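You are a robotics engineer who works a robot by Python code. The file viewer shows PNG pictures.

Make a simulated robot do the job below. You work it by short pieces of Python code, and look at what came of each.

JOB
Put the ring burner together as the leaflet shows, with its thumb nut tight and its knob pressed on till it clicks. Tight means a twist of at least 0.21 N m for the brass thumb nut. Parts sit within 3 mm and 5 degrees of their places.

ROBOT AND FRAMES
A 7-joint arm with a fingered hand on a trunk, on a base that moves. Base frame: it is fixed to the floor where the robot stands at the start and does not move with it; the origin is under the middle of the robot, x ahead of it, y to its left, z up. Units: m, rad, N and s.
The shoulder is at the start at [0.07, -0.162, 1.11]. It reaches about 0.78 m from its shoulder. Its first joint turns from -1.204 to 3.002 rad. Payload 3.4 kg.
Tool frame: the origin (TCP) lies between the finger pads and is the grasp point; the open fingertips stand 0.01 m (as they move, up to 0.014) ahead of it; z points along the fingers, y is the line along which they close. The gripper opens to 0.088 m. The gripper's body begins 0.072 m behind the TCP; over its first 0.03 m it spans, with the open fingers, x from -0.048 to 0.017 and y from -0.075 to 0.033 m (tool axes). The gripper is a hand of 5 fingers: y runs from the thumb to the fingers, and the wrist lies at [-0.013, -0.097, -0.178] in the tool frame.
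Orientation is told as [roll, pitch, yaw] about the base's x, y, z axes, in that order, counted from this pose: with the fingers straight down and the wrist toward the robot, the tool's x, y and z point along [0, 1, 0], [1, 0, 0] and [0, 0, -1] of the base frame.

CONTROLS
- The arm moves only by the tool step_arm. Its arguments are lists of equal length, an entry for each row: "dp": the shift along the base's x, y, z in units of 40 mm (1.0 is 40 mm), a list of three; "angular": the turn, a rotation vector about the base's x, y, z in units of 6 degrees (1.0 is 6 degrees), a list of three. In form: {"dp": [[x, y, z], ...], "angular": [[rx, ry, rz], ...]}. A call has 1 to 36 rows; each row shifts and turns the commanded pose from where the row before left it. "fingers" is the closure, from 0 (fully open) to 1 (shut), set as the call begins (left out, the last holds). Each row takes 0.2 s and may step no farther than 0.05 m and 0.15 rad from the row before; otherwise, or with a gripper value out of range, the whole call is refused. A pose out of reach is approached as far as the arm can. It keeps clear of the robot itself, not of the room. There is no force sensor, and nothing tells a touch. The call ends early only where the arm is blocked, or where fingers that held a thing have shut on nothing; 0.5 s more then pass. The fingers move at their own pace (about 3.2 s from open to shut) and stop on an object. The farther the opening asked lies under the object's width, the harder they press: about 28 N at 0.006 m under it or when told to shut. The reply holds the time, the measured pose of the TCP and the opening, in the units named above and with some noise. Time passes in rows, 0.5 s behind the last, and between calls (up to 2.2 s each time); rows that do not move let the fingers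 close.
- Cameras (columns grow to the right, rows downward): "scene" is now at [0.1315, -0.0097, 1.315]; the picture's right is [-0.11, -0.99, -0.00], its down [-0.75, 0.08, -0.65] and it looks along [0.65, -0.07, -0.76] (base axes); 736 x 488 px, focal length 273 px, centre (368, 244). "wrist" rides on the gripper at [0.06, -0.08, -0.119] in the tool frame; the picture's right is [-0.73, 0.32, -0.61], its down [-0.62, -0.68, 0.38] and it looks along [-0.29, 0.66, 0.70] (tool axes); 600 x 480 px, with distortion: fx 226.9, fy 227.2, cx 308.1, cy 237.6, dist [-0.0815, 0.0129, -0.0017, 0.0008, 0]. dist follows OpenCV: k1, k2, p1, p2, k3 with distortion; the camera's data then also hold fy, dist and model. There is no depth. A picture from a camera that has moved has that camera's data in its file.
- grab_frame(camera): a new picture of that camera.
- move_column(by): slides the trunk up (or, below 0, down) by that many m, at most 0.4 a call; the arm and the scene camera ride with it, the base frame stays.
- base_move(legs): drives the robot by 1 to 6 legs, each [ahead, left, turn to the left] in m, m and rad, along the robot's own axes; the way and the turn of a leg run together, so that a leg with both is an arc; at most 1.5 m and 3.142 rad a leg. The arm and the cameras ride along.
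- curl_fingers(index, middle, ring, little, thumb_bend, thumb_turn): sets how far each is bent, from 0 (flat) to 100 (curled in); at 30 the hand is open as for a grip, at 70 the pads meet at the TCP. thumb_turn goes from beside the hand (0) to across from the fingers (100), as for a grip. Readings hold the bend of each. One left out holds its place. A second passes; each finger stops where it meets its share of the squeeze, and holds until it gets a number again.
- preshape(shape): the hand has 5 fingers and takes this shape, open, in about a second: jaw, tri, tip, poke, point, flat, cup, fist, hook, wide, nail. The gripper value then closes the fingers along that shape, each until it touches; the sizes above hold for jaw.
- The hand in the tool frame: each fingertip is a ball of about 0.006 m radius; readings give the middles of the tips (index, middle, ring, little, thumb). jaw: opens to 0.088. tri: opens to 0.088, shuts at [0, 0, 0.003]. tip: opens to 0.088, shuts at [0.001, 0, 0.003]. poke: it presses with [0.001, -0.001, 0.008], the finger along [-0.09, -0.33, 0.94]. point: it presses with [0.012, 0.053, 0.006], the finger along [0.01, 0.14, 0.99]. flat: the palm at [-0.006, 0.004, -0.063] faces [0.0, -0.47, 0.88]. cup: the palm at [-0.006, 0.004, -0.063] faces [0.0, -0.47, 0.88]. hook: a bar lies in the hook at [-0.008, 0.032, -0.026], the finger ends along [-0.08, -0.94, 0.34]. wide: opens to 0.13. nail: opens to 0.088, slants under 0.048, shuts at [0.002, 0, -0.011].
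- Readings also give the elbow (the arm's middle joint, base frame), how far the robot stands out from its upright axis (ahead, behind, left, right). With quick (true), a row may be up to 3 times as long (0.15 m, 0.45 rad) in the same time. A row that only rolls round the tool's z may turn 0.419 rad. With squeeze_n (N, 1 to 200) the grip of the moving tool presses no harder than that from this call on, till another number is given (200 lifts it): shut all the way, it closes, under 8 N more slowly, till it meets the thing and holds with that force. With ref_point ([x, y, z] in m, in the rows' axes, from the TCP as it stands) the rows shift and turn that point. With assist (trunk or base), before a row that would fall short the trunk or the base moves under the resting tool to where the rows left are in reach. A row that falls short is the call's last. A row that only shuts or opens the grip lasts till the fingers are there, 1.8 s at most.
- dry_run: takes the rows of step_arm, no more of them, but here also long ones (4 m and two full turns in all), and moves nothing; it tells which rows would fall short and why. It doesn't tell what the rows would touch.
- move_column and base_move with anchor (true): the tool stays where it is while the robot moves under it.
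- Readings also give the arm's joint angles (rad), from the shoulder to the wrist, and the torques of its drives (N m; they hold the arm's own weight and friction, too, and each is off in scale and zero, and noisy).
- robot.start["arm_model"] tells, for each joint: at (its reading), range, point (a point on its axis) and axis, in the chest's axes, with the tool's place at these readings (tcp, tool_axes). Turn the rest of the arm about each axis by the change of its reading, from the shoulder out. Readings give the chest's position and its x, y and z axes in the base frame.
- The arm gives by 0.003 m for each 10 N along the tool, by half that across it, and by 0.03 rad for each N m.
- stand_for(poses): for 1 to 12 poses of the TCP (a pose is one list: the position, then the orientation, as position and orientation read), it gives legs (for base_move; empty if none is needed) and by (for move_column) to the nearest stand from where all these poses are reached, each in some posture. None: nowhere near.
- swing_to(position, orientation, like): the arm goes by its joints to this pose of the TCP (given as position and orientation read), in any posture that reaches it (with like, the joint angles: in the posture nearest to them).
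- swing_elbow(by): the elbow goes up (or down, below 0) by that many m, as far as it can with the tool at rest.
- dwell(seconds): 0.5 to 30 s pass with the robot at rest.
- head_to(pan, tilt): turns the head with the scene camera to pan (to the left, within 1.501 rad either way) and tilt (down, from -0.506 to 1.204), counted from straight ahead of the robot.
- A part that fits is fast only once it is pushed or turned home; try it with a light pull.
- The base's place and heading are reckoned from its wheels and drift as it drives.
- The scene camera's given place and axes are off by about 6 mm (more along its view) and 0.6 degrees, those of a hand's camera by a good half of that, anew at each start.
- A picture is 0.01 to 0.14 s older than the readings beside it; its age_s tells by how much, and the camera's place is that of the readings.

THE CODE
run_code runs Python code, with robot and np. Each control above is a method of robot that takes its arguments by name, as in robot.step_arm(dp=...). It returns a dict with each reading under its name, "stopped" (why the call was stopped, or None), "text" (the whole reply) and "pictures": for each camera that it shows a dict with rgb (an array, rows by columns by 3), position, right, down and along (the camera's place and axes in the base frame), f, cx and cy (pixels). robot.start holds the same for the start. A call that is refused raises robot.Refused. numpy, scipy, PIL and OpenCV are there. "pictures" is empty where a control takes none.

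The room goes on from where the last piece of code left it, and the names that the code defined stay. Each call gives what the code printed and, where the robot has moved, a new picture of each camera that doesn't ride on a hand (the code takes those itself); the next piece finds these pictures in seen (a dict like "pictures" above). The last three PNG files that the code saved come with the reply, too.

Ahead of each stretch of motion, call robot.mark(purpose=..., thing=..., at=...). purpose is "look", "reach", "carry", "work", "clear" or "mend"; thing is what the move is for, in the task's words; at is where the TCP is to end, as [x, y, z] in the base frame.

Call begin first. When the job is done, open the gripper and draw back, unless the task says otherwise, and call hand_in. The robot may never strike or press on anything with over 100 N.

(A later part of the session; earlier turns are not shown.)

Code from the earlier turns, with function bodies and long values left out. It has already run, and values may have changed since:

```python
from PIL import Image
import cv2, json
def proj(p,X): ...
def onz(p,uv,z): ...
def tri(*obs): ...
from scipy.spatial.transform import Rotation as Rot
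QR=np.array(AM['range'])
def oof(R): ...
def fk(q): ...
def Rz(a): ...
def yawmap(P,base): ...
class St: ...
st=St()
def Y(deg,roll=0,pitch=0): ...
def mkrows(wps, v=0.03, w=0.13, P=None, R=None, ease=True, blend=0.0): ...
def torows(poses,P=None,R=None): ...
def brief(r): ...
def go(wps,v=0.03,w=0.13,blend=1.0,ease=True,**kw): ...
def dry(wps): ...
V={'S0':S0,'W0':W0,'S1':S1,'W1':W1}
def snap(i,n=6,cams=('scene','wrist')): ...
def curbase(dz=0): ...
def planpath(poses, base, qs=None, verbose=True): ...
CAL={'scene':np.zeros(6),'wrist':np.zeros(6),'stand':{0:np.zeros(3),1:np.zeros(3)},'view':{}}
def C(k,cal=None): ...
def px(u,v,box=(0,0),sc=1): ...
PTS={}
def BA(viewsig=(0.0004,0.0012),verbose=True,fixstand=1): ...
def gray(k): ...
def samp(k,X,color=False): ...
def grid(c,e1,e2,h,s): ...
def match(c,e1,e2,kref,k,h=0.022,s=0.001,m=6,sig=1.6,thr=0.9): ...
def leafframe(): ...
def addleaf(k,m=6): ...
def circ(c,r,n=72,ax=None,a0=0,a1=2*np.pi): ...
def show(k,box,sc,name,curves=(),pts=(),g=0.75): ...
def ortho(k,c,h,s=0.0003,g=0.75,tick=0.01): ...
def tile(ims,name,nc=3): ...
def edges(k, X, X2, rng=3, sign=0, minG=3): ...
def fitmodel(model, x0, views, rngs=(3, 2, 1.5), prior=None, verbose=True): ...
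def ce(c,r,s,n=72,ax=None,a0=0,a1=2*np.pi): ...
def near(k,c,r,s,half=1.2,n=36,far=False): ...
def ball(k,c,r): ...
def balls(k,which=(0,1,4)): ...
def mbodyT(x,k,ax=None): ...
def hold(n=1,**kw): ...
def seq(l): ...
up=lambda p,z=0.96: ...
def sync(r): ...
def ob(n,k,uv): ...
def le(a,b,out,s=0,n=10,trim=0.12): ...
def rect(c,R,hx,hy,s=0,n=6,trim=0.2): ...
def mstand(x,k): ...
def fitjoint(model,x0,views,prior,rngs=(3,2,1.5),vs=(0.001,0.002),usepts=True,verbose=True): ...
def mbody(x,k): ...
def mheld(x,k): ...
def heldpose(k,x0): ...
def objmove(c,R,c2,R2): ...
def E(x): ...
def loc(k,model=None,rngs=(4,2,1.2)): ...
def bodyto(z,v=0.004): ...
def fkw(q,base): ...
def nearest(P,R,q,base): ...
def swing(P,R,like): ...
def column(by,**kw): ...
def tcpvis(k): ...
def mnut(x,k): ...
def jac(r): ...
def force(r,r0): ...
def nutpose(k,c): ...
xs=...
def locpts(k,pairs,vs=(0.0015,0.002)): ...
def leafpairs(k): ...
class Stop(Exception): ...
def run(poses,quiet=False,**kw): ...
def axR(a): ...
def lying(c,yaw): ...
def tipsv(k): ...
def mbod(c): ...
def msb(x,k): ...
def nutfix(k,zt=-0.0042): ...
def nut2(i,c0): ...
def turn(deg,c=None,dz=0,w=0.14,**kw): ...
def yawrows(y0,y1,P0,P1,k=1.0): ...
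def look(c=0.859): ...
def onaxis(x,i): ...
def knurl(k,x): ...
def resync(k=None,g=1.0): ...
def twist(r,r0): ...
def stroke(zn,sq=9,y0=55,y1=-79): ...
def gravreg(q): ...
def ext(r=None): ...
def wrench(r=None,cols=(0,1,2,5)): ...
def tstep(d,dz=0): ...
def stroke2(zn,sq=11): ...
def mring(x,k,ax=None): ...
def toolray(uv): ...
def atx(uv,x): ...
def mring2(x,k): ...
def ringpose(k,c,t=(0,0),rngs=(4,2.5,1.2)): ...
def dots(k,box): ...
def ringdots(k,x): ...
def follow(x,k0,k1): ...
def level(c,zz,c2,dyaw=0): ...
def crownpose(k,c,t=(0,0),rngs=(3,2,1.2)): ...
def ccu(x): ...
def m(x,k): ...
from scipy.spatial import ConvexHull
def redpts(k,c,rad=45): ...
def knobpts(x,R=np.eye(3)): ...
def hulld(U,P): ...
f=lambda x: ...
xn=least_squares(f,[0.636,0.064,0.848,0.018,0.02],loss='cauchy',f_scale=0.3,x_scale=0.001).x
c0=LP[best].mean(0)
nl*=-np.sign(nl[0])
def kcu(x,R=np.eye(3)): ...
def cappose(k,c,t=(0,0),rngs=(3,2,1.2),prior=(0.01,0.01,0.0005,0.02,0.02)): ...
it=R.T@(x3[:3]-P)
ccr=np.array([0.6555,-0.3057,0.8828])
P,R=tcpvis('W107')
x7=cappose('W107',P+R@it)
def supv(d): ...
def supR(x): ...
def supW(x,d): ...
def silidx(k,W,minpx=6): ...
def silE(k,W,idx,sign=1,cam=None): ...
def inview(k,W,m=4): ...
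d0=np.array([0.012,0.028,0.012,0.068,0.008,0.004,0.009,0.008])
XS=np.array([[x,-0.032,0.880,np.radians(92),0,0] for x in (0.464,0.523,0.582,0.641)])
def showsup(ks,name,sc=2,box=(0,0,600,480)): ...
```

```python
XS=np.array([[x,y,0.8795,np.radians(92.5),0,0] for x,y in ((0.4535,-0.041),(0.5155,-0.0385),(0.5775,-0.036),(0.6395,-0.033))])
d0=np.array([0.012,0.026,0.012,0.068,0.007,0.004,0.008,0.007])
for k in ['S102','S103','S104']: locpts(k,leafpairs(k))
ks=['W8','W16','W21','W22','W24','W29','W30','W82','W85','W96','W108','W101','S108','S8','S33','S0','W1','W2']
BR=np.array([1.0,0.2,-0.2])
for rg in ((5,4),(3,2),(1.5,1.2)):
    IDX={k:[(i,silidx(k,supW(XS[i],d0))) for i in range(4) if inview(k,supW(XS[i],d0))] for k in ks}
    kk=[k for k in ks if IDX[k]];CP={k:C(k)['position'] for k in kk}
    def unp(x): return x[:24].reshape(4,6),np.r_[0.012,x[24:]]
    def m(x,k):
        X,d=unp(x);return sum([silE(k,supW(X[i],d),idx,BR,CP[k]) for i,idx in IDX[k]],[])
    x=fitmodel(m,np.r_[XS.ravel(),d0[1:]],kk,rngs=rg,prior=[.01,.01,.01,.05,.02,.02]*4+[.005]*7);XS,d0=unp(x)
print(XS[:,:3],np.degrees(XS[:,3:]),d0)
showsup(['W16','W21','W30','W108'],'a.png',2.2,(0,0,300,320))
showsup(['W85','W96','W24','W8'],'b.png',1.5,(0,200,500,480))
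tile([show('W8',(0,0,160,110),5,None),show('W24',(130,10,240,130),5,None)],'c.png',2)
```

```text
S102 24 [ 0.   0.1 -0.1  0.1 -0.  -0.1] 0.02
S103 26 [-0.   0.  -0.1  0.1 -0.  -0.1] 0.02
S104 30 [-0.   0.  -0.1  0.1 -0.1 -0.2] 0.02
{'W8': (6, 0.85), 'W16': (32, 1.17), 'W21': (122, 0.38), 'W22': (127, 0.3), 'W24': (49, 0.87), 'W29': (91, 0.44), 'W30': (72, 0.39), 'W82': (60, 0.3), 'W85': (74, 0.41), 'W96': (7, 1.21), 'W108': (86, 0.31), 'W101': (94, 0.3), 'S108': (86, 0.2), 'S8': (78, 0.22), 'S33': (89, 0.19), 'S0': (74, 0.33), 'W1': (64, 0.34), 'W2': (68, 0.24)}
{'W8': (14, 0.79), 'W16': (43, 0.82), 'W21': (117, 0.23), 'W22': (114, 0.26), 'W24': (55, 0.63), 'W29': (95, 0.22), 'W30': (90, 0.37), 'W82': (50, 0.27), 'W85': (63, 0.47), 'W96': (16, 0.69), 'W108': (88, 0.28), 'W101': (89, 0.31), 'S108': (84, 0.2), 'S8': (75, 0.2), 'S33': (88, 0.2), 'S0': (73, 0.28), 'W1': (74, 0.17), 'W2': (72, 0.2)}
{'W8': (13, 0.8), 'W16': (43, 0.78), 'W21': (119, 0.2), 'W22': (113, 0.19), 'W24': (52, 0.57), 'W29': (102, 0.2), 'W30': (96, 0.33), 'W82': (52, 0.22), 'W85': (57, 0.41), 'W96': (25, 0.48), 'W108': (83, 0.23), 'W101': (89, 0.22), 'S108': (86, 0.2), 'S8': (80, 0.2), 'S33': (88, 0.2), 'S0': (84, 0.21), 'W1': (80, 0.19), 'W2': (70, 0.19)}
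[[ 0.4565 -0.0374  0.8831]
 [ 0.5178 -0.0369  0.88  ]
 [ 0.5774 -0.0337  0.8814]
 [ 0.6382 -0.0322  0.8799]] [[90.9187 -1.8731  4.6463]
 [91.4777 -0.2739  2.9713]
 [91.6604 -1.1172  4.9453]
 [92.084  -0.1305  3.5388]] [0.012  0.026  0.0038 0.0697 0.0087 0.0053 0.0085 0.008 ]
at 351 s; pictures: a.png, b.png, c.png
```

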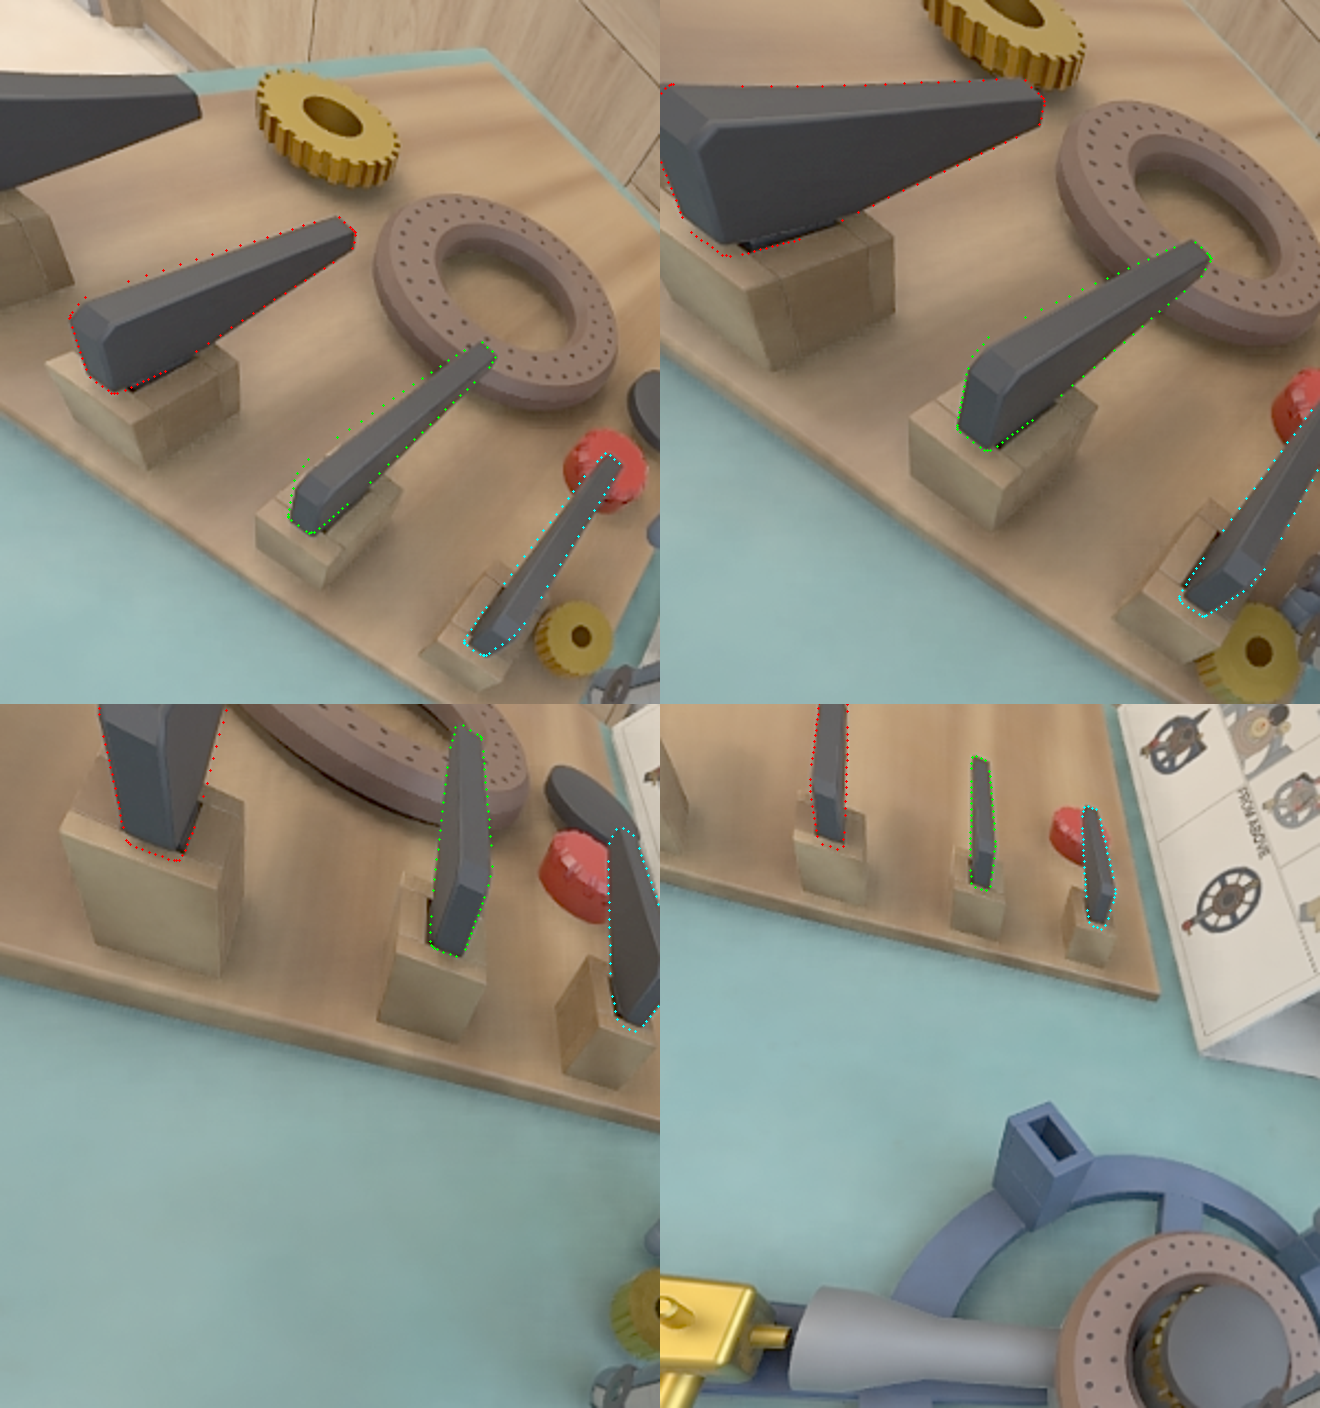

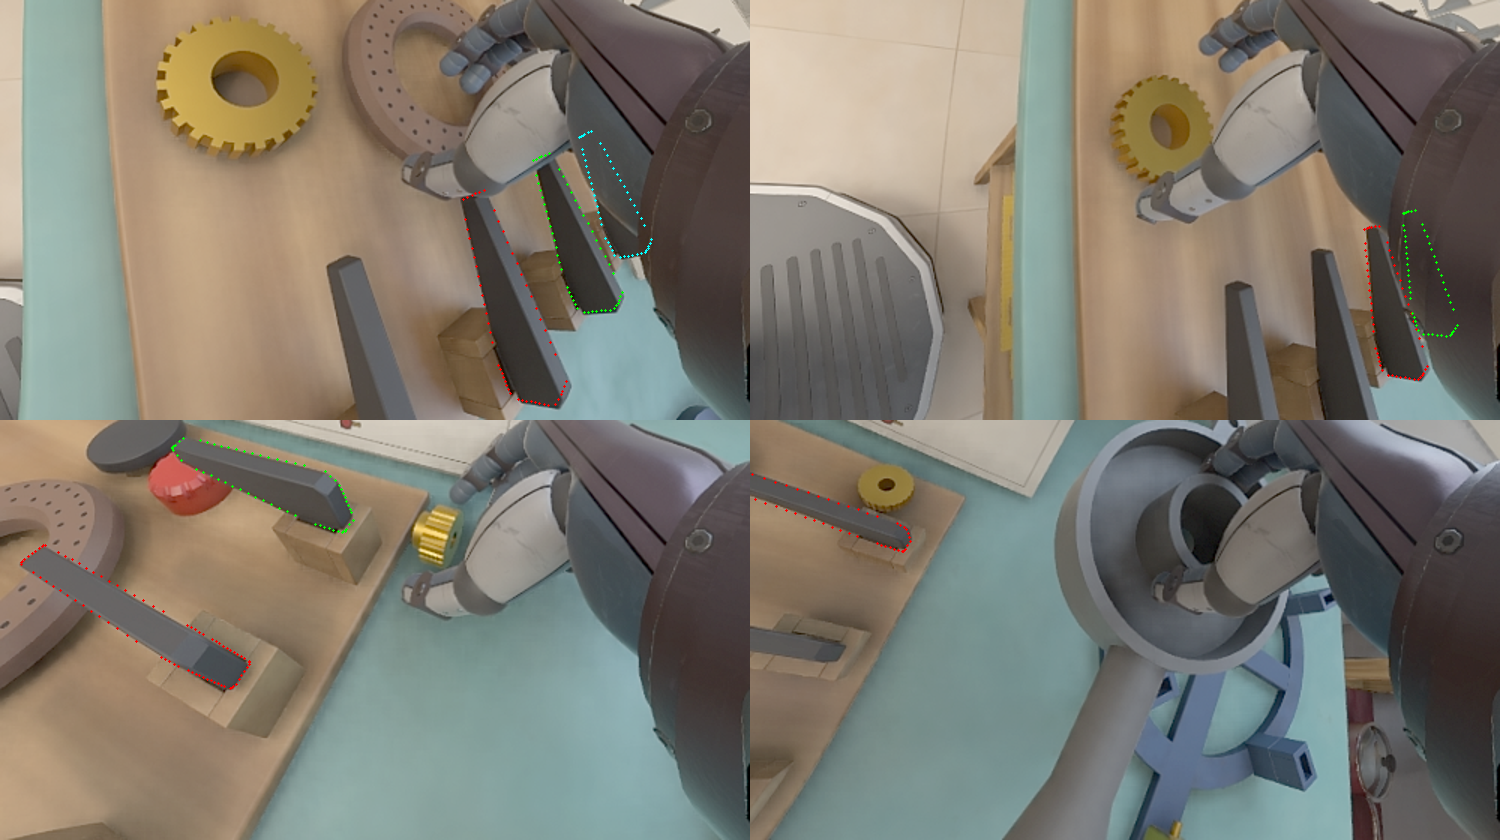

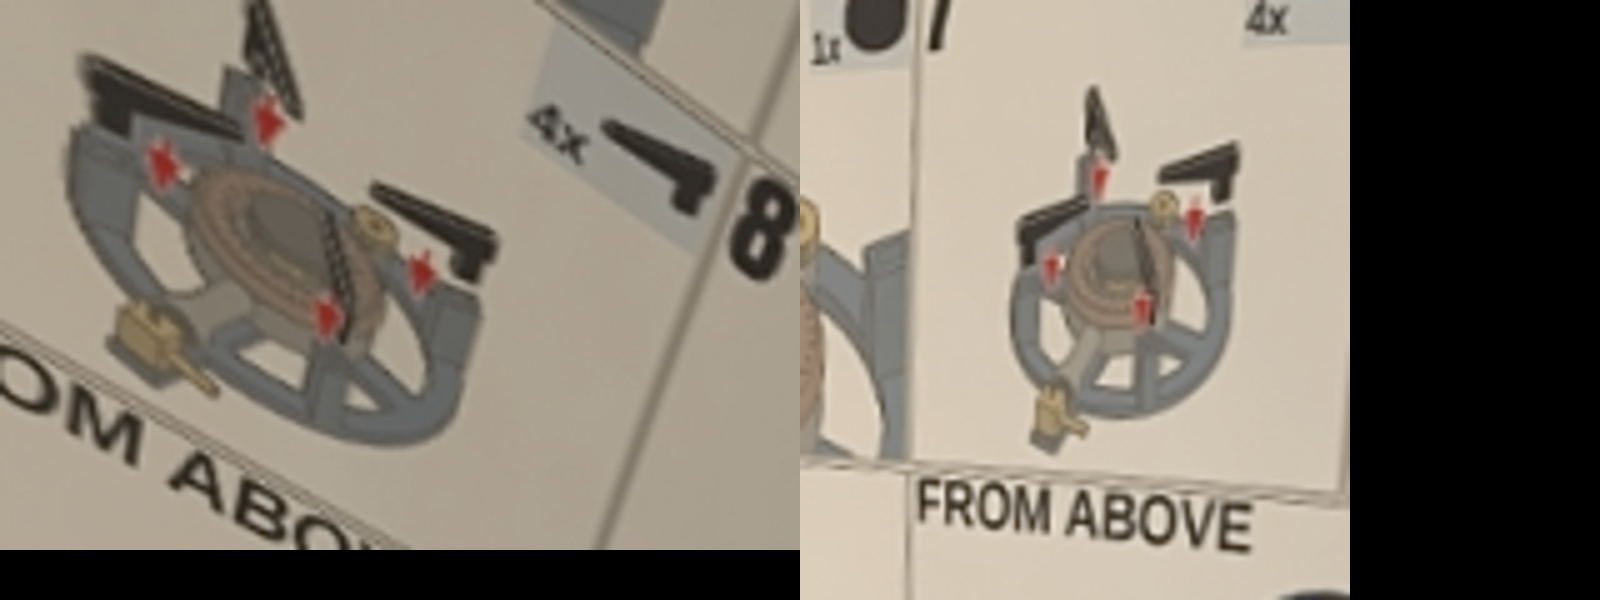

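```python
def inview(k,W,m=4,fr=0.35):
    c=C(k);d=W-c['position']
    if (d@c['along']/np.linalg.norm(d,axis=1)).min()<0.3: return False
    U=proj(c,W);H,Wd=V[k]['rgb'].shape[:2];return ((U[:,0]>m)&(U[:,0]<Wd-m)&(U[:,1]>m)&(U[:,1]<H-m)).mean()>=0.29
d0=np.array([0.012,0.024,0.008,0.069,0.007,0.005,0.008,0.008]);XS[:,2]=0.8792;XS[:,4]=0;XS[:,5]=0.04
ks=['W8','W16','W21','W22','W24','W29','W30','W82','W85','W96','W108','W101','S108','S8','S0','W1','W2','W102','W103']
for rg in ((3,2),(2,1.5),(1.5,1.2)):
    IDX={k:[(i,silidx(k,supW(XS[i],d0))) for i in range(4) if inview(k,supW(XS[i],d0)) and not(k in('W85','W96') and i==3)] for k in ks}
    kk=[k for k in ks if IDX[k]];CP={k:C(k)['position'] for k in kk}
    def m(x,k):
        X,d=unp(x);return sum([silE(k,supW(X[i],d),idx,np.array([.3,.59,.11]),CP[k]) for i,idx in IDX[k]],[])
    x=fitmodel(m,np.r_[XS.ravel(),d0[1:]],kk,rngs=rg,prior=[.01,.01,.01,.05,.02,.02]*4+[.005]*7,verbose=rg[0]==1.5);XS,d0=unp(x)
print(XS[:,:3],np.degrees(XS[:,3:]),d0)
showsup(['W16','W21','W30','W108'],'a.png',2.2,(0,0,300,320))
def sideview(k,x,h=0.05,s=0.00018,g=0.5,side=None,extra=None):
    R=supR(x);side=side or np.sign((C(k)['position']-x[:3])@R[:,1]);c=x[:3]+R@[0.025,side*d0[6]/2,-0.025]
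    im=np.clip(samp(k,grid(c,R[:,0],-R[:,2],h,s),True),0,255);im=(255*(im/255)**g).astype(np.uint8).copy()
    for u in np.arange(-0.02,0.0701,0.01):
        for w in np.arange(-0.07,0.011,0.01): cv2.circle(im,(int(round((u-0.025+h)/s)),int(round((-w-0.025+h)/s))),2 if abs(u)+abs(w)<1e-6 else 1,(0,255,0),-1)
    for v in supv(d0): cv2.circle(im,(int(round((v[0]-0.025+h)/s)),int(round((-v[2]-0.025+h)/s))),1,(255,0,0),-1)
    return im
tile([sideview('W21',XS[1]),sideview('W16',XS[1]),sideview('W24',XS[3]),sideview('W85',XS[1])],'b.png',2)
```

```text
{'W8': (20, 0.6), 'W16': (68, 0.57), 'W21': (112, 0.2), 'W22': (113, 0.2), 'W24': (65, 0.37), 'W29': (96, 0.21), 'W30': (94, 0.24), 'W82': (70, 0.22), 'W85': (69, 0.22), 'W96': (30, 0.58), 'W108': (83, 0.21), 'W101': (83, 0.23), 'S108': (89, 0.2), 'S8': (76, 0.2), 'S0': (73, 0.4), 'W1': (72, 0.39), 'W2': (74, 0.19), 'W102': (15, 0.19), 'W103': (8, 0.3)}
[[ 0.4581 -0.0384  0.8794]
 [ 0.5178 -0.037   0.8801]
 [ 0.5774 -0.0336  0.8815]
 [ 0.6384 -0.0321  0.8797]] [[91.8951 -0.9438  2.5421]
 [91.5213 -0.2699  3.0719]
 [91.6911 -1.0874  5.1065]
 [92.1317  0.1398  3.429 ]] [0.012  0.0261 0.0034 0.0698 0.0088 0.0053 0.0085 0.0079]
at 351 s; pictures: a.png, b.png
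```

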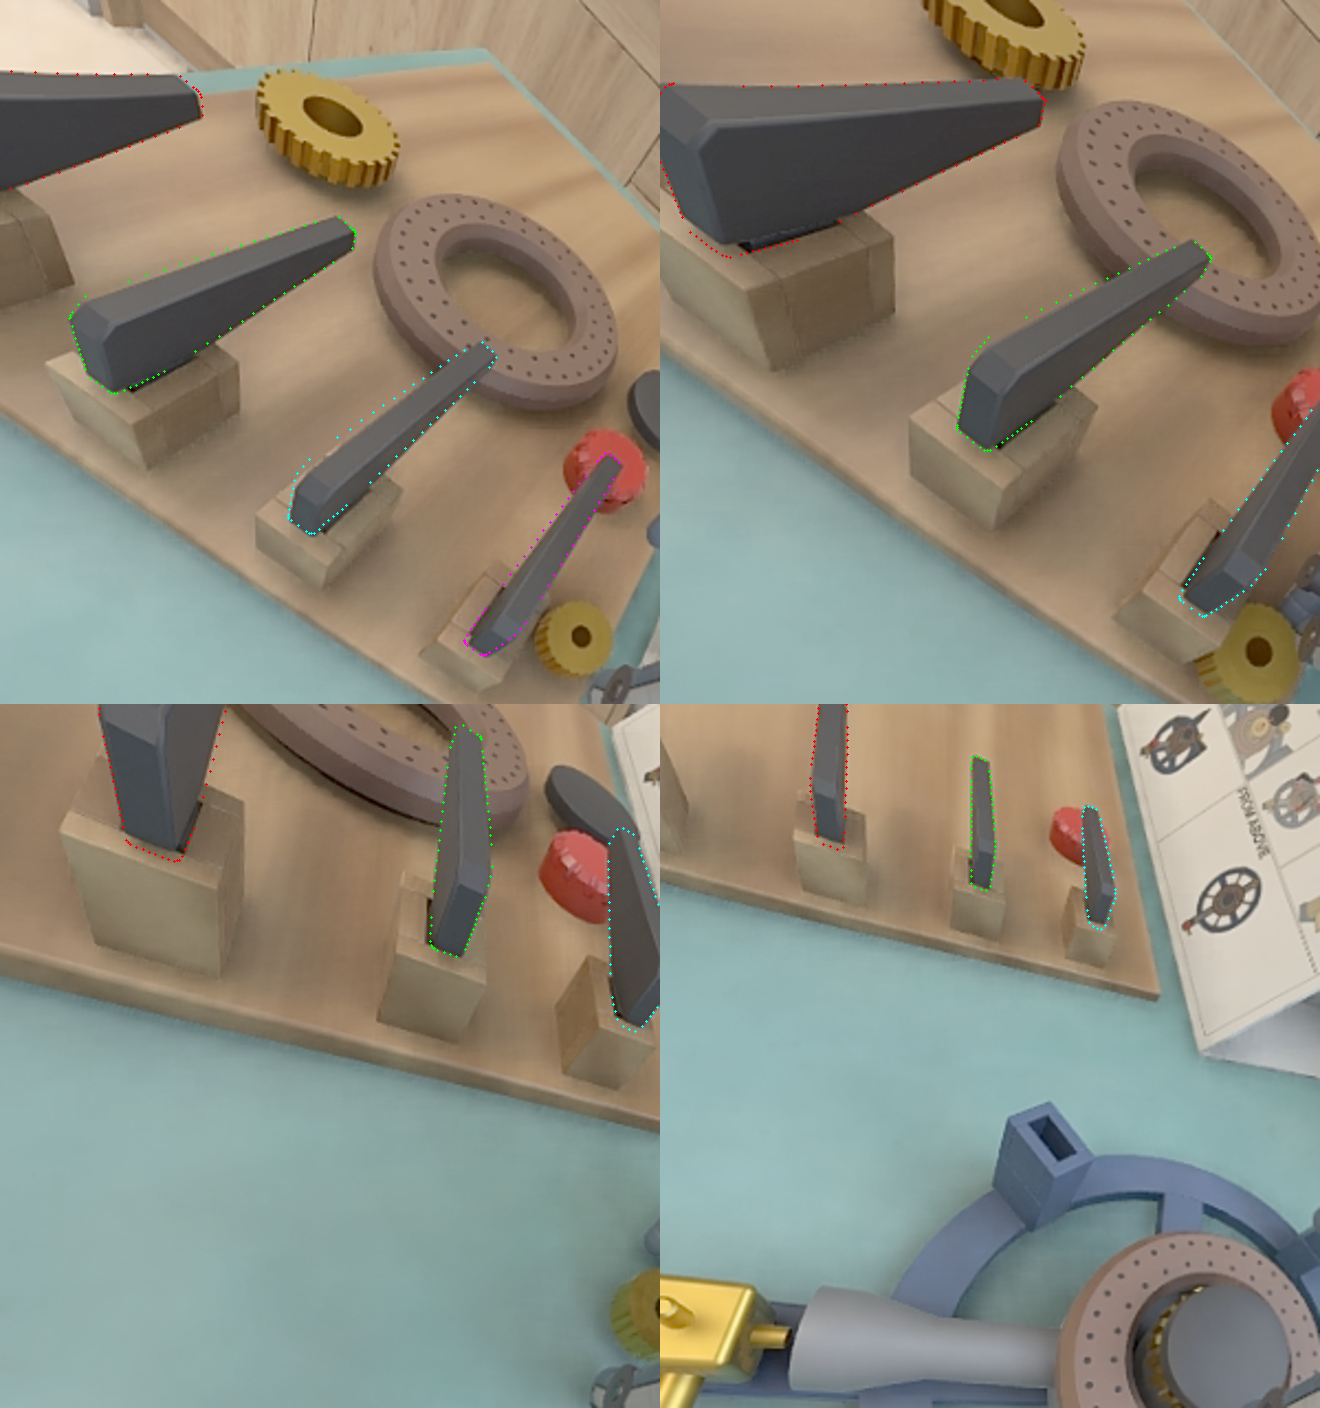

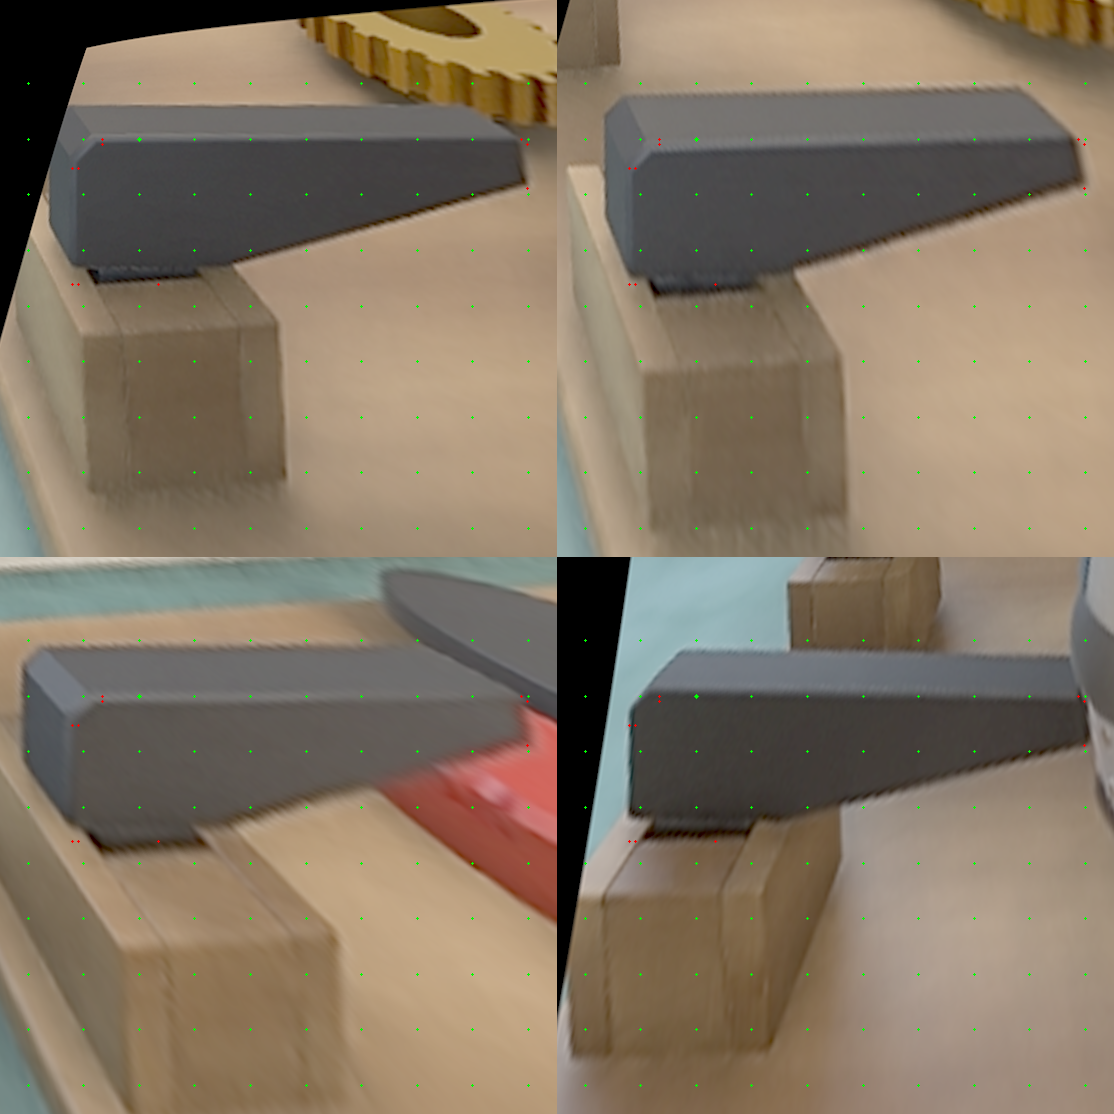

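```python
print(QR,xs)
d0=np.array([0.013,0.022,0.014,0.068,0.0075,0.004,0.008,0.008]);XS[:,2]=0.878;XS[:,4:]=0;XS[:,1]+=0.001;XS[:,3]=np.radians(92)
for rg in ((3,2),(1.5,1.2)):
    IDX={k:[(i,silidx(k,supW(XS[i],d0))) for i in range(4) if inview(k,supW(XS[i],d0)) and not(k in('W85','W96') and i==3)] for k in ks}
    def m(x,k):
        X=np.c_[x[:16].reshape(4,4),np.zeros((4,2))];return sum([silE(k,supW(X[i],d0),idx,1,CP[k]) for i,idx in IDX[k]],[])
    x=fitmodel(m,XS[:,:4].ravel(),[k for k in kk if IDX[k]],rngs=rg);XS[:,:4]=x.reshape(4,4)
print(XS[:,:3],np.degrees(XS[:,3]))
tile([sideview('W21',XS[1]),sideview('W16',XS[1]),sideview('W24',XS[3]),sideview('W85',XS[1])],'b.png',2)
print({n:np.round(p,3) for n,p in PTS.items() if abs((p-c0)@nl)>0.002})
```

```text
[[-1.1519  2.9671]
 [-0.4014  2.5656]
 [-2.5656  2.5656]
 [ 0.0349  2.5133]
 [-2.8623  2.8623]
 [-1.4137  1.4137]
 [-3.002   3.002 ]] [ 0.6558 -0.3059 -0.2288  0.8303  0.12    0.0978  0.0154  0.0113  0.1081
  0.0561  0.0095  0.0045  0.0145  0.0093]
{'W8': (6, 1.06), 'W16': (46, 1.02), 'W21': (68, 0.56), 'W22': (76, 0.54), 'W24': (33, 0.74), 'W29': (74, 0.48), 'W30': (70, 0.35), 'W82': (42, 0.75), 'W85': (43, 0.88), 'W96': (37, 0.79), 'W108': (77, 0.27), 'W101': (84, 0.24), 'S108': (79, 0.24), 'S8': (76, 0.23), 'S0': (49, 0.45), 'W1': (46, 0.4), 'W2': (50, 0.35), 'W102': (8, 0.51), 'W103': (4, 0.4)}
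{'W8': (6, 0.93), 'W16': (48, 0.77), 'W21': (62, 0.44), 'W22': (73, 0.38), 'W24': (42, 0.44), 'W29': (76, 0.37), 'W30': (71, 0.23), 'W82': (38, 0.62), 'W85': (40, 0.49), 'W96': (32, 0.61), 'W108': (77, 0.22), 'W101': (80, 0.2), 'S108': (80, 0.21), 'S8': (72, 0.21), 'S0': (50, 0.41), 'W1': (51, 0.37), 'W2': (49, 0.41), 'W102': (7, 0.4), 'W103': (4, 0.33)}
[[ 0.4582 -0.0367  0.8772]
 [ 0.5175 -0.0365  0.878 ]
 [ 0.578  -0.0336  0.8765]
 [ 0.6385 -0.0318  0.8772]] [91.9373 91.2947 92.0288 92.7918]
{'trayNL': array([0.398, 0.293, 0.827]), 'trayFL': array([0.674, 0.303, 0.828]), 'trayNR': array([ 0.41 , -0.065,  0.828]), 'tabNL': array([0.372, 0.324, 0.817]), 'lug': array([0.651, 0.233, 0.837]), 'pin': array([ 0.653, -0.305,  0.846]), 'postNL': array([ 0.598, -0.214,  0.886]), 'postFL': array([ 0.746, -0.247,  0.888]), 'tile': array([0.274, 0.145, 0.805]), 'trayFR': array([ 0.69 , -0.055,  0.825]), 'postNR': array([ 0.564, -0.365,  0.884]), 'postFR': array([ 0.713, -0.4  ,  0.886]), 'nut': array([ 0.67 , -0.015,  0.845])}
at 351 s; pictures: b.png
```

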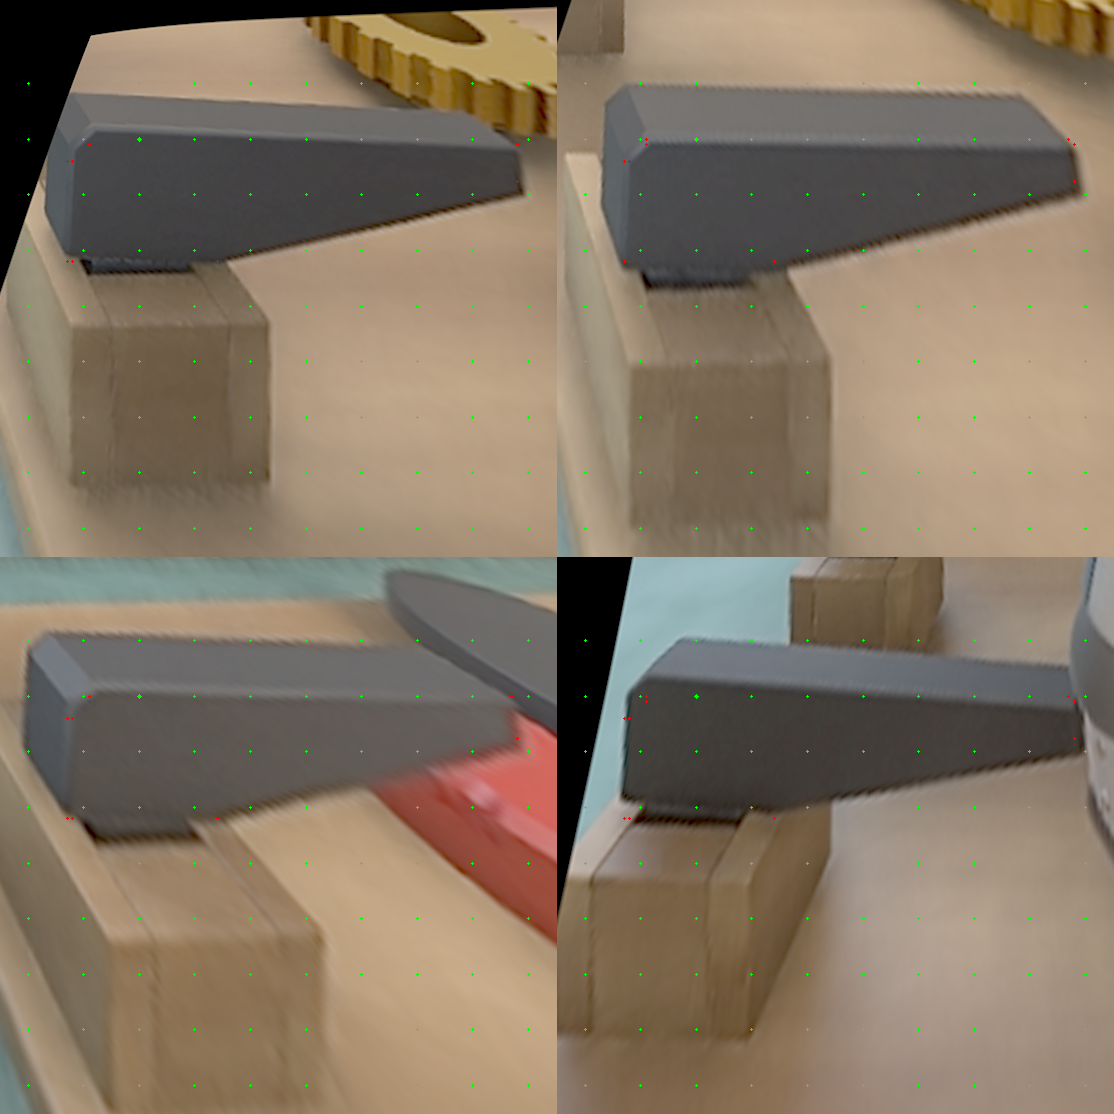

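```python
POST={n:(np.array([xs[0]+xs[8]*np.cos(a),xs[1]+xs[8]*np.sin(a),xs[3]+xs[9]]),np.degrees(a)) for n,a in zip(('FL','NL','NR','FR'),xs[2]+np.pi/4+np.arange(4)*np.pi/2)}
print(POST)
print(' '*14+'-180     -90       0        90')
for dz in (0,0.06,0.12):
    b=curbase(dz)
    for n,(p,a) in POST.items(): print('%.2f %s      '%(dz,n),yawmap(p+[0,0,0.03],b))
    for i in range(4): print('%.2f s%d      '%(dz,i),yawmap(XS[i,:3],b))
    print('%.2f knob    '%dz,yawmap(xn[:3],b));print('%.2f valv    '%dz,yawmap([0.505,-0.27,0.89],b))
Image.fromarray(V['S108']['rgb'].astype(np.uint8)).crop((280,0,736,380)).resize((1368,1140),Image.BICUBIC).save('a.png')
show('W108',(0,0,600,480),2,'b.png')
```

```text
{'FL': (array([ 0.7475, -0.2488,  0.8865]), np.float64(31.888341462018168)), 'NL': (array([ 0.5987, -0.2141,  0.8865]), np.float64(121.88834146201816)), 'NR': (array([ 0.564 , -0.3629,  0.8865]), np.float64(211.88834146201816)), 'FR': (array([ 0.7129, -0.3976,  0.8865]), np.float64(301.8883414620182))}
              -180     -90       0        90
0.00 FL       .......###########|###########.......
0.00 NL       .+#+.......+...+##|##################
0.00 NR       ##################|##################
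0.00 FR       .....#############|##########........
0.00 s0       #############++++.|...+##############
0.00 s1       ######+#+++++++++#|##################
0.00 s2       #+........++######|##################
0.00 s3       ...........+######|################..
0.00 knob     .............#####|#############.....
0.00 valv     ###+++............|..################
0.06 FL       ........##########|##########........
0.06 NL       #####+++++++++++##|##################
0.06 NR       ############+#####|##################
0.06 FR       ......############|#########.........
0.06 s0       ############+++..+|##################
0.06 s1       ########+++++++++#|##################
0.06 s2       #........++#######|##################
0.06 s3       ..........+#######|###############...
0.06 knob     ..............####|############......
0.06 valv     #######++......+##|##################
0.12 FL       ..........########|########..........
0.12 NL       ######++++++######|##################
0.12 NR       ##################|##################
0.12 FR       .......###########|#######...........
0.12 s0       ##########+++...##|##################
0.12 s1       #######+++++++++##|##################
0.12 s2       .........+########|#################.
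0.12 s3       ..........+#######|#############.....
0.12 knob     ................##|#########.........
0.12 valv     #########++.+#####|##################
at 351 s; pictures: a.png, b.png
```

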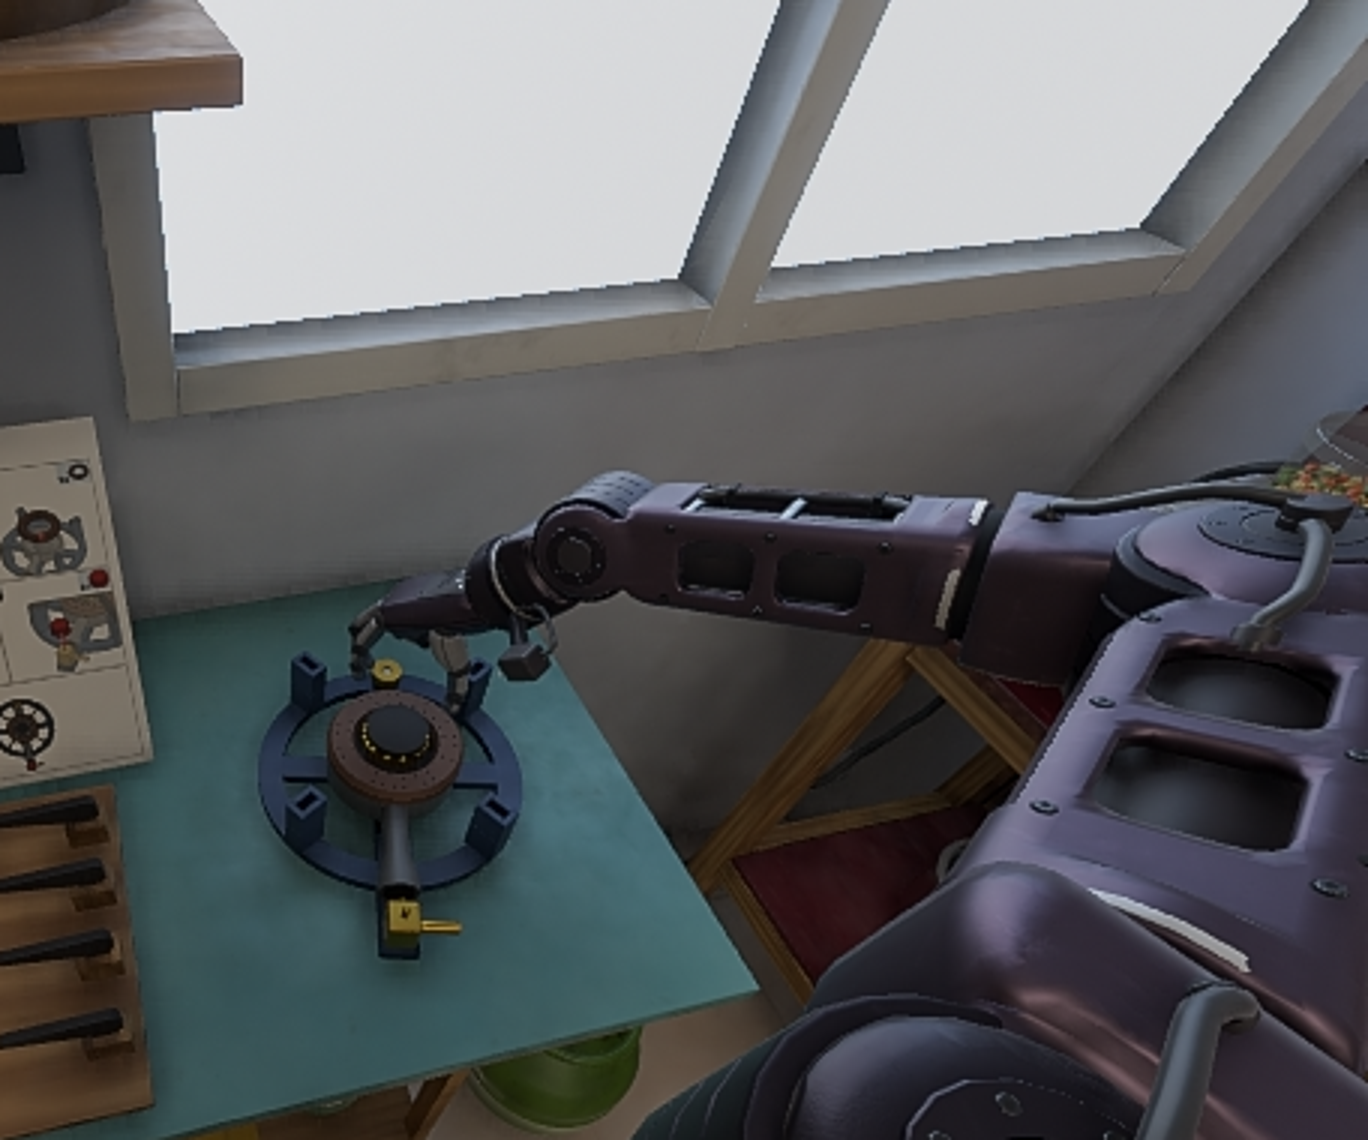

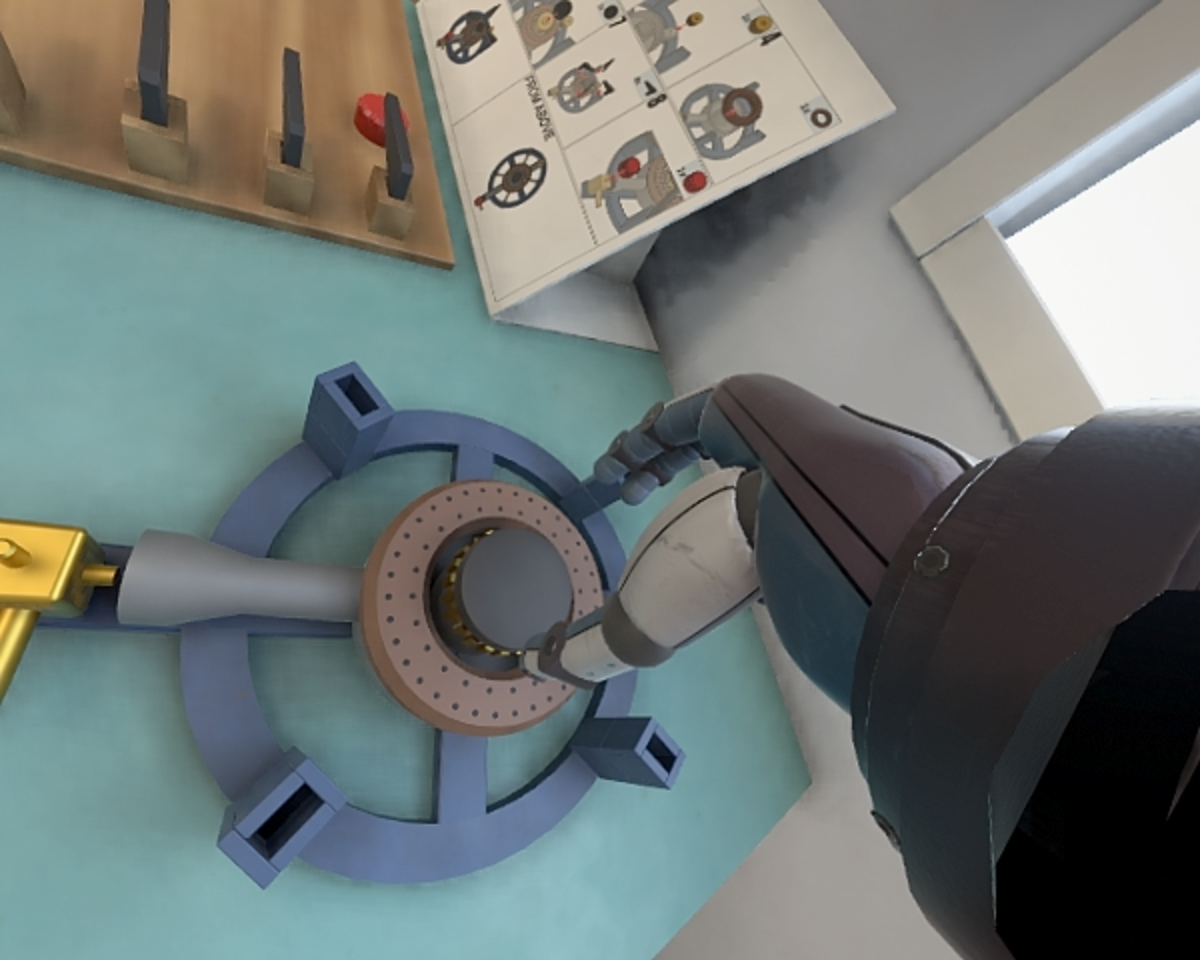

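```python
def gripT(kind,tilt=0,u=0.008,w=-0.008):
    # tool pose in the support frame (u along arm, w up)
    R=np.array([[1,0,0],[0,-1,0],[0,0,-1.]]) if kind=='A' else np.array([[-1,0,0],[0,1,0],[0,0,-1.]])
    return np.array([u,0,w]),R@Rot.from_rotvec([0,-np.radians(tilt),0]).as_matrix()
def seat(n): p,a=POST[n];return np.r_[p+[0,0,0.022],np.radians(a+180),0,0]
def toolat(x,g): R=supR(x);return x[:3]+R@g[0],R@g[1]
g=gripT('A',12);P,R=toolat(seat('FL'),g);print(P,np.degrees(oof(R)),P+R@[-0.013,-0.097,-0.178])
up=lambda PR,z:(np.r_[PR[0][:2],z],PR[1])
def cyc(i,n,g,start):
    a=toolat(XS[i],g);b=toolat(seat(n),g)
    return mkrows([up(a,0.94),a,up(a,0.96),up(b,0.97),b,up(b,0.96)],v=0.04,w=0.17,P=start[0],R=start[1],ease=False),up(b,0.96)
q0=np.array(st.r['joint angles'])
for dz in (-0.04,0,0.04):
    s=(st.P,st.R);qs=q0 if dz==0 else q0
    for i,n,g in ((3,'FR',gripT('A')),(2,'FL',gripT('A',12)),(1,'NR',gripT('B')),(0,'NL',gripT('B'))):
        poses,s=cyc(i,n,g,s);pp=planpath(poses,curbase(dz),qs);print(dz,i,n,pp[1],None if pp[0] is None else np.round(pp[0][-1][0],2))
        qs=None if pp[0] is None else pp[0][-1][0]
print('wall/table far edge',onz(C('W108'),(405,391),0.818),onz(C('W108'),(330,177),0.818),'window corner',tri((C('W108'),(445,106)),(C('S108'),(280+130/3,420/3))))
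```

```text
[ 0.7407 -0.253   0.9005] [-12.       0.     121.8883] [ 0.7713 -0.3482  1.0773]
-0.04 3 FR 0.28 [ 0.49  1.39 -0.49  1.55  1.55 -0.95 -0.24]
-0.04 2 FL 0.05 [ 1.74  0.79 -2.3   0.81  2.79 -1.37 -2.2 ]
-0.04 1 NR 0.0 [ 2.16  1.4  -2.44  1.59  2.31 -1.41 -1.84]
-0.04 0 NL 0.12 [ 0.36  1.19 -0.37  2.26  0.97 -1.26  0.56]
0 3 FR 0.28 [ 0.61  1.4  -0.77  1.51  1.6  -0.79 -0.27]
0 2 FL 0.07 [ 1.62  0.76 -2.25  0.75  2.79 -1.34 -2.25]
0 1 NR 0.09 [ 1.95  1.38 -2.35  1.56  2.32 -1.32 -1.92]
0 0 NL 0.18 [ 0.23  1.12 -0.33  2.22  0.87 -1.21  0.51]
0.04 3 FR 0.28 [ 0.55  1.35 -0.79  1.45  1.6  -0.7  -0.31]
0.04 2 FL ('no ik', 27, array([ 0.741, -0.253,  0.919])) None
0.04 1 NR 0.17 [ 1.73  1.34 -2.26  1.5  -0.8   1.23  1.14]
0.04 0 NL ('break', 26, array([ 0.587, -0.2  ,  0.969])) None
wall/table far edge [[ 0.9226 -0.5102  0.818 ]] [[ 0.9088 -0.0877  0.818 ]] window corner (array([ 0.9073, -0.1193,  1.0496]), [array([-0.1,  0. ]), array([ 0. , -0.1])])
at 351 s; pictures: none, as the robot has not moved
```

```python
for dz in (0,0.04):
  for tl in (15,25):
    s=(st.P,st.R);qs=q0
    for i,n,g in ((3,'FR',gripT('A')),(2,'FL',gripT('A',tl)),(1,'NR',gripT('B',tl-5)),(0,'NL',gripT('B',tl-15))):
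        poses,s=cyc(i,n,g,s);pp=planpath(poses,curbase(dz),qs);print(dz,tl,i,n,pp[1],None if pp[0] is None else np.round(pp[0][-1][0],2))
        qs=None if pp[0] is None else pp[0][-1][0]
def wcyc(i,n,g):
    a=toolat(XS[i],g);b=toolat(seat(n),g);return [up(a,0.94),a,up(a,0.96),up(b,0.97),b,up(b,0.96)]
dry(wcyc(3,'FR',gripT('A'))+wcyc(2,'FL',gripT('A',20))+wcyc(1,'NR',gripT('B',15))[:5])
```

```text
0 15 3 FR 0.28 [ 0.61  1.4  -0.77  1.51  1.6  -0.79 -0.27]
0 15 2 FL 0.13 [ 1.6   0.83 -2.14  0.82  2.7  -1.29 -2.24]
0 15 1 NR 0.18 [ 1.97  1.5  -2.32  1.64  2.28 -1.23 -2.  ]
0 15 0 NL 0.23 [ 0.26  1.16 -0.39  2.22  0.87 -1.17  0.54]
0 25 3 FR 0.28 [ 0.61  1.4  -0.77  1.51  1.6  -0.79 -0.27]
0 25 2 FL 0.08 [ 1.13  0.97 -1.15  1.02  2.09 -1.32 -2.1 ]
0 25 1 NR 0.07 [-0.39  1.35  0.27  1.71  2.07 -1.33 -1.99]
0 25 0 NL 0.14 [ 0.44  1.18 -0.64  2.3   0.68 -1.27  0.65]
0.04 15 3 FR 0.28 [ 0.55  1.35 -0.79  1.45  1.6  -0.7  -0.31]
0.04 15 2 FL 0.1 [ 1.48  0.78 -2.1   0.72  2.72 -1.28 -2.31]
0.04 15 1 NR 0.24 [ 1.58  1.46 -2.06  1.59  2.3  -1.15 -2.09]
0.04 15 0 NL 0.32 [ 0.2   1.12 -0.44  2.16  0.77 -1.07  0.53]
0.04 25 3 FR 0.28 [ 0.55  1.35 -0.79  1.45  1.6  -0.7  -0.31]
0.04 25 2 FL 0.07 [ 1.06  0.92 -1.15  0.93  2.1  -1.29 -2.19]
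0.04 25 1 NR 0.3 [ 0.79  1.55 -1.27  1.65  2.34 -1.04 -2.25]
0.04 25 0 NL 0.26 [ 0.43  1.17 -0.77  2.23  0.56 -1.15  0.7 ]
every row is in reach
fingertips at the last pose, as now bent (base frame): [[0.546, -0.329, 0.895], [0.558, -0.322, 0.899], [0.582, -0.359, 0.952], [0.589, -0.356, 0.959], [0.593, -0.391, 0.898]]
at 351 s; pictures: scene
```

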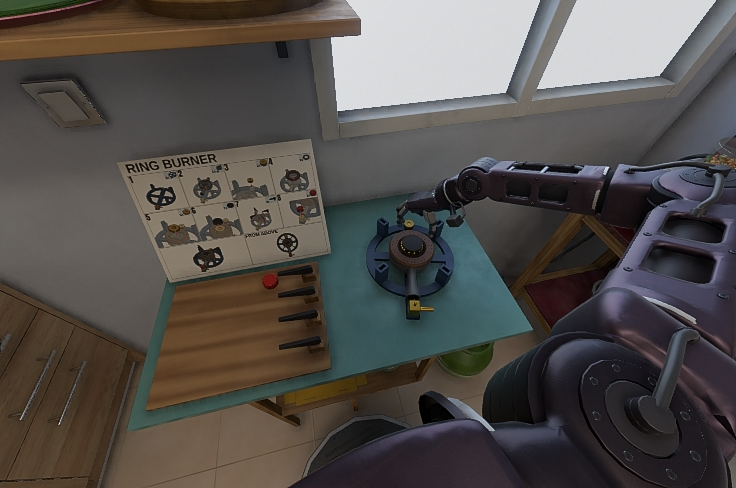

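```python
G=gripT('A',0,0.010,-0.006);a=toolat(XS[3],G)
robot.mark(purpose='reach',thing='pan support 1',at=[float(v) for v in a[0]])
resync('W108')
go([(a[0]+[0,-0.02,0.07],a[1],0.04),(a[0]+[0,0,0.05],None,0.02),(a[0]+[0,0,0.03],None,0.014)],fingers=0.66)
snap(109);locpts('W109',leafpairs('W109'));locpts('S109',leafpairs('S109'));print(tcpvis('W109')[0],st.P)
def supcu(k,x): W=supW(x,d0);return np.vstack([e[0] for e in silE(k,W,silidx(k,W,2))])
show('W109',(100,150,420,480),3.6,'a.png',[supcu('W109',x) for x in XS[2:]]+balls('W109'),g=0.55)
```

```text
t 353.3 P [0.638, -0.0218, 0.9032] err mm [-0.  0.  2.] ori [ 0.  -0.1  2.4] w 0.0297 stop None
W109 11 [ 1.2  0.6 -0.8  0.   1.2  0.7] 0.07
S109 26 [-0.  -0.  -0.   0.1 -0.  -0.1] 0.02
[ 0.6372 -0.0225  0.9031] [ 0.638  -0.0218  0.9012]
at 353 s; pictures: scene, a.png
```

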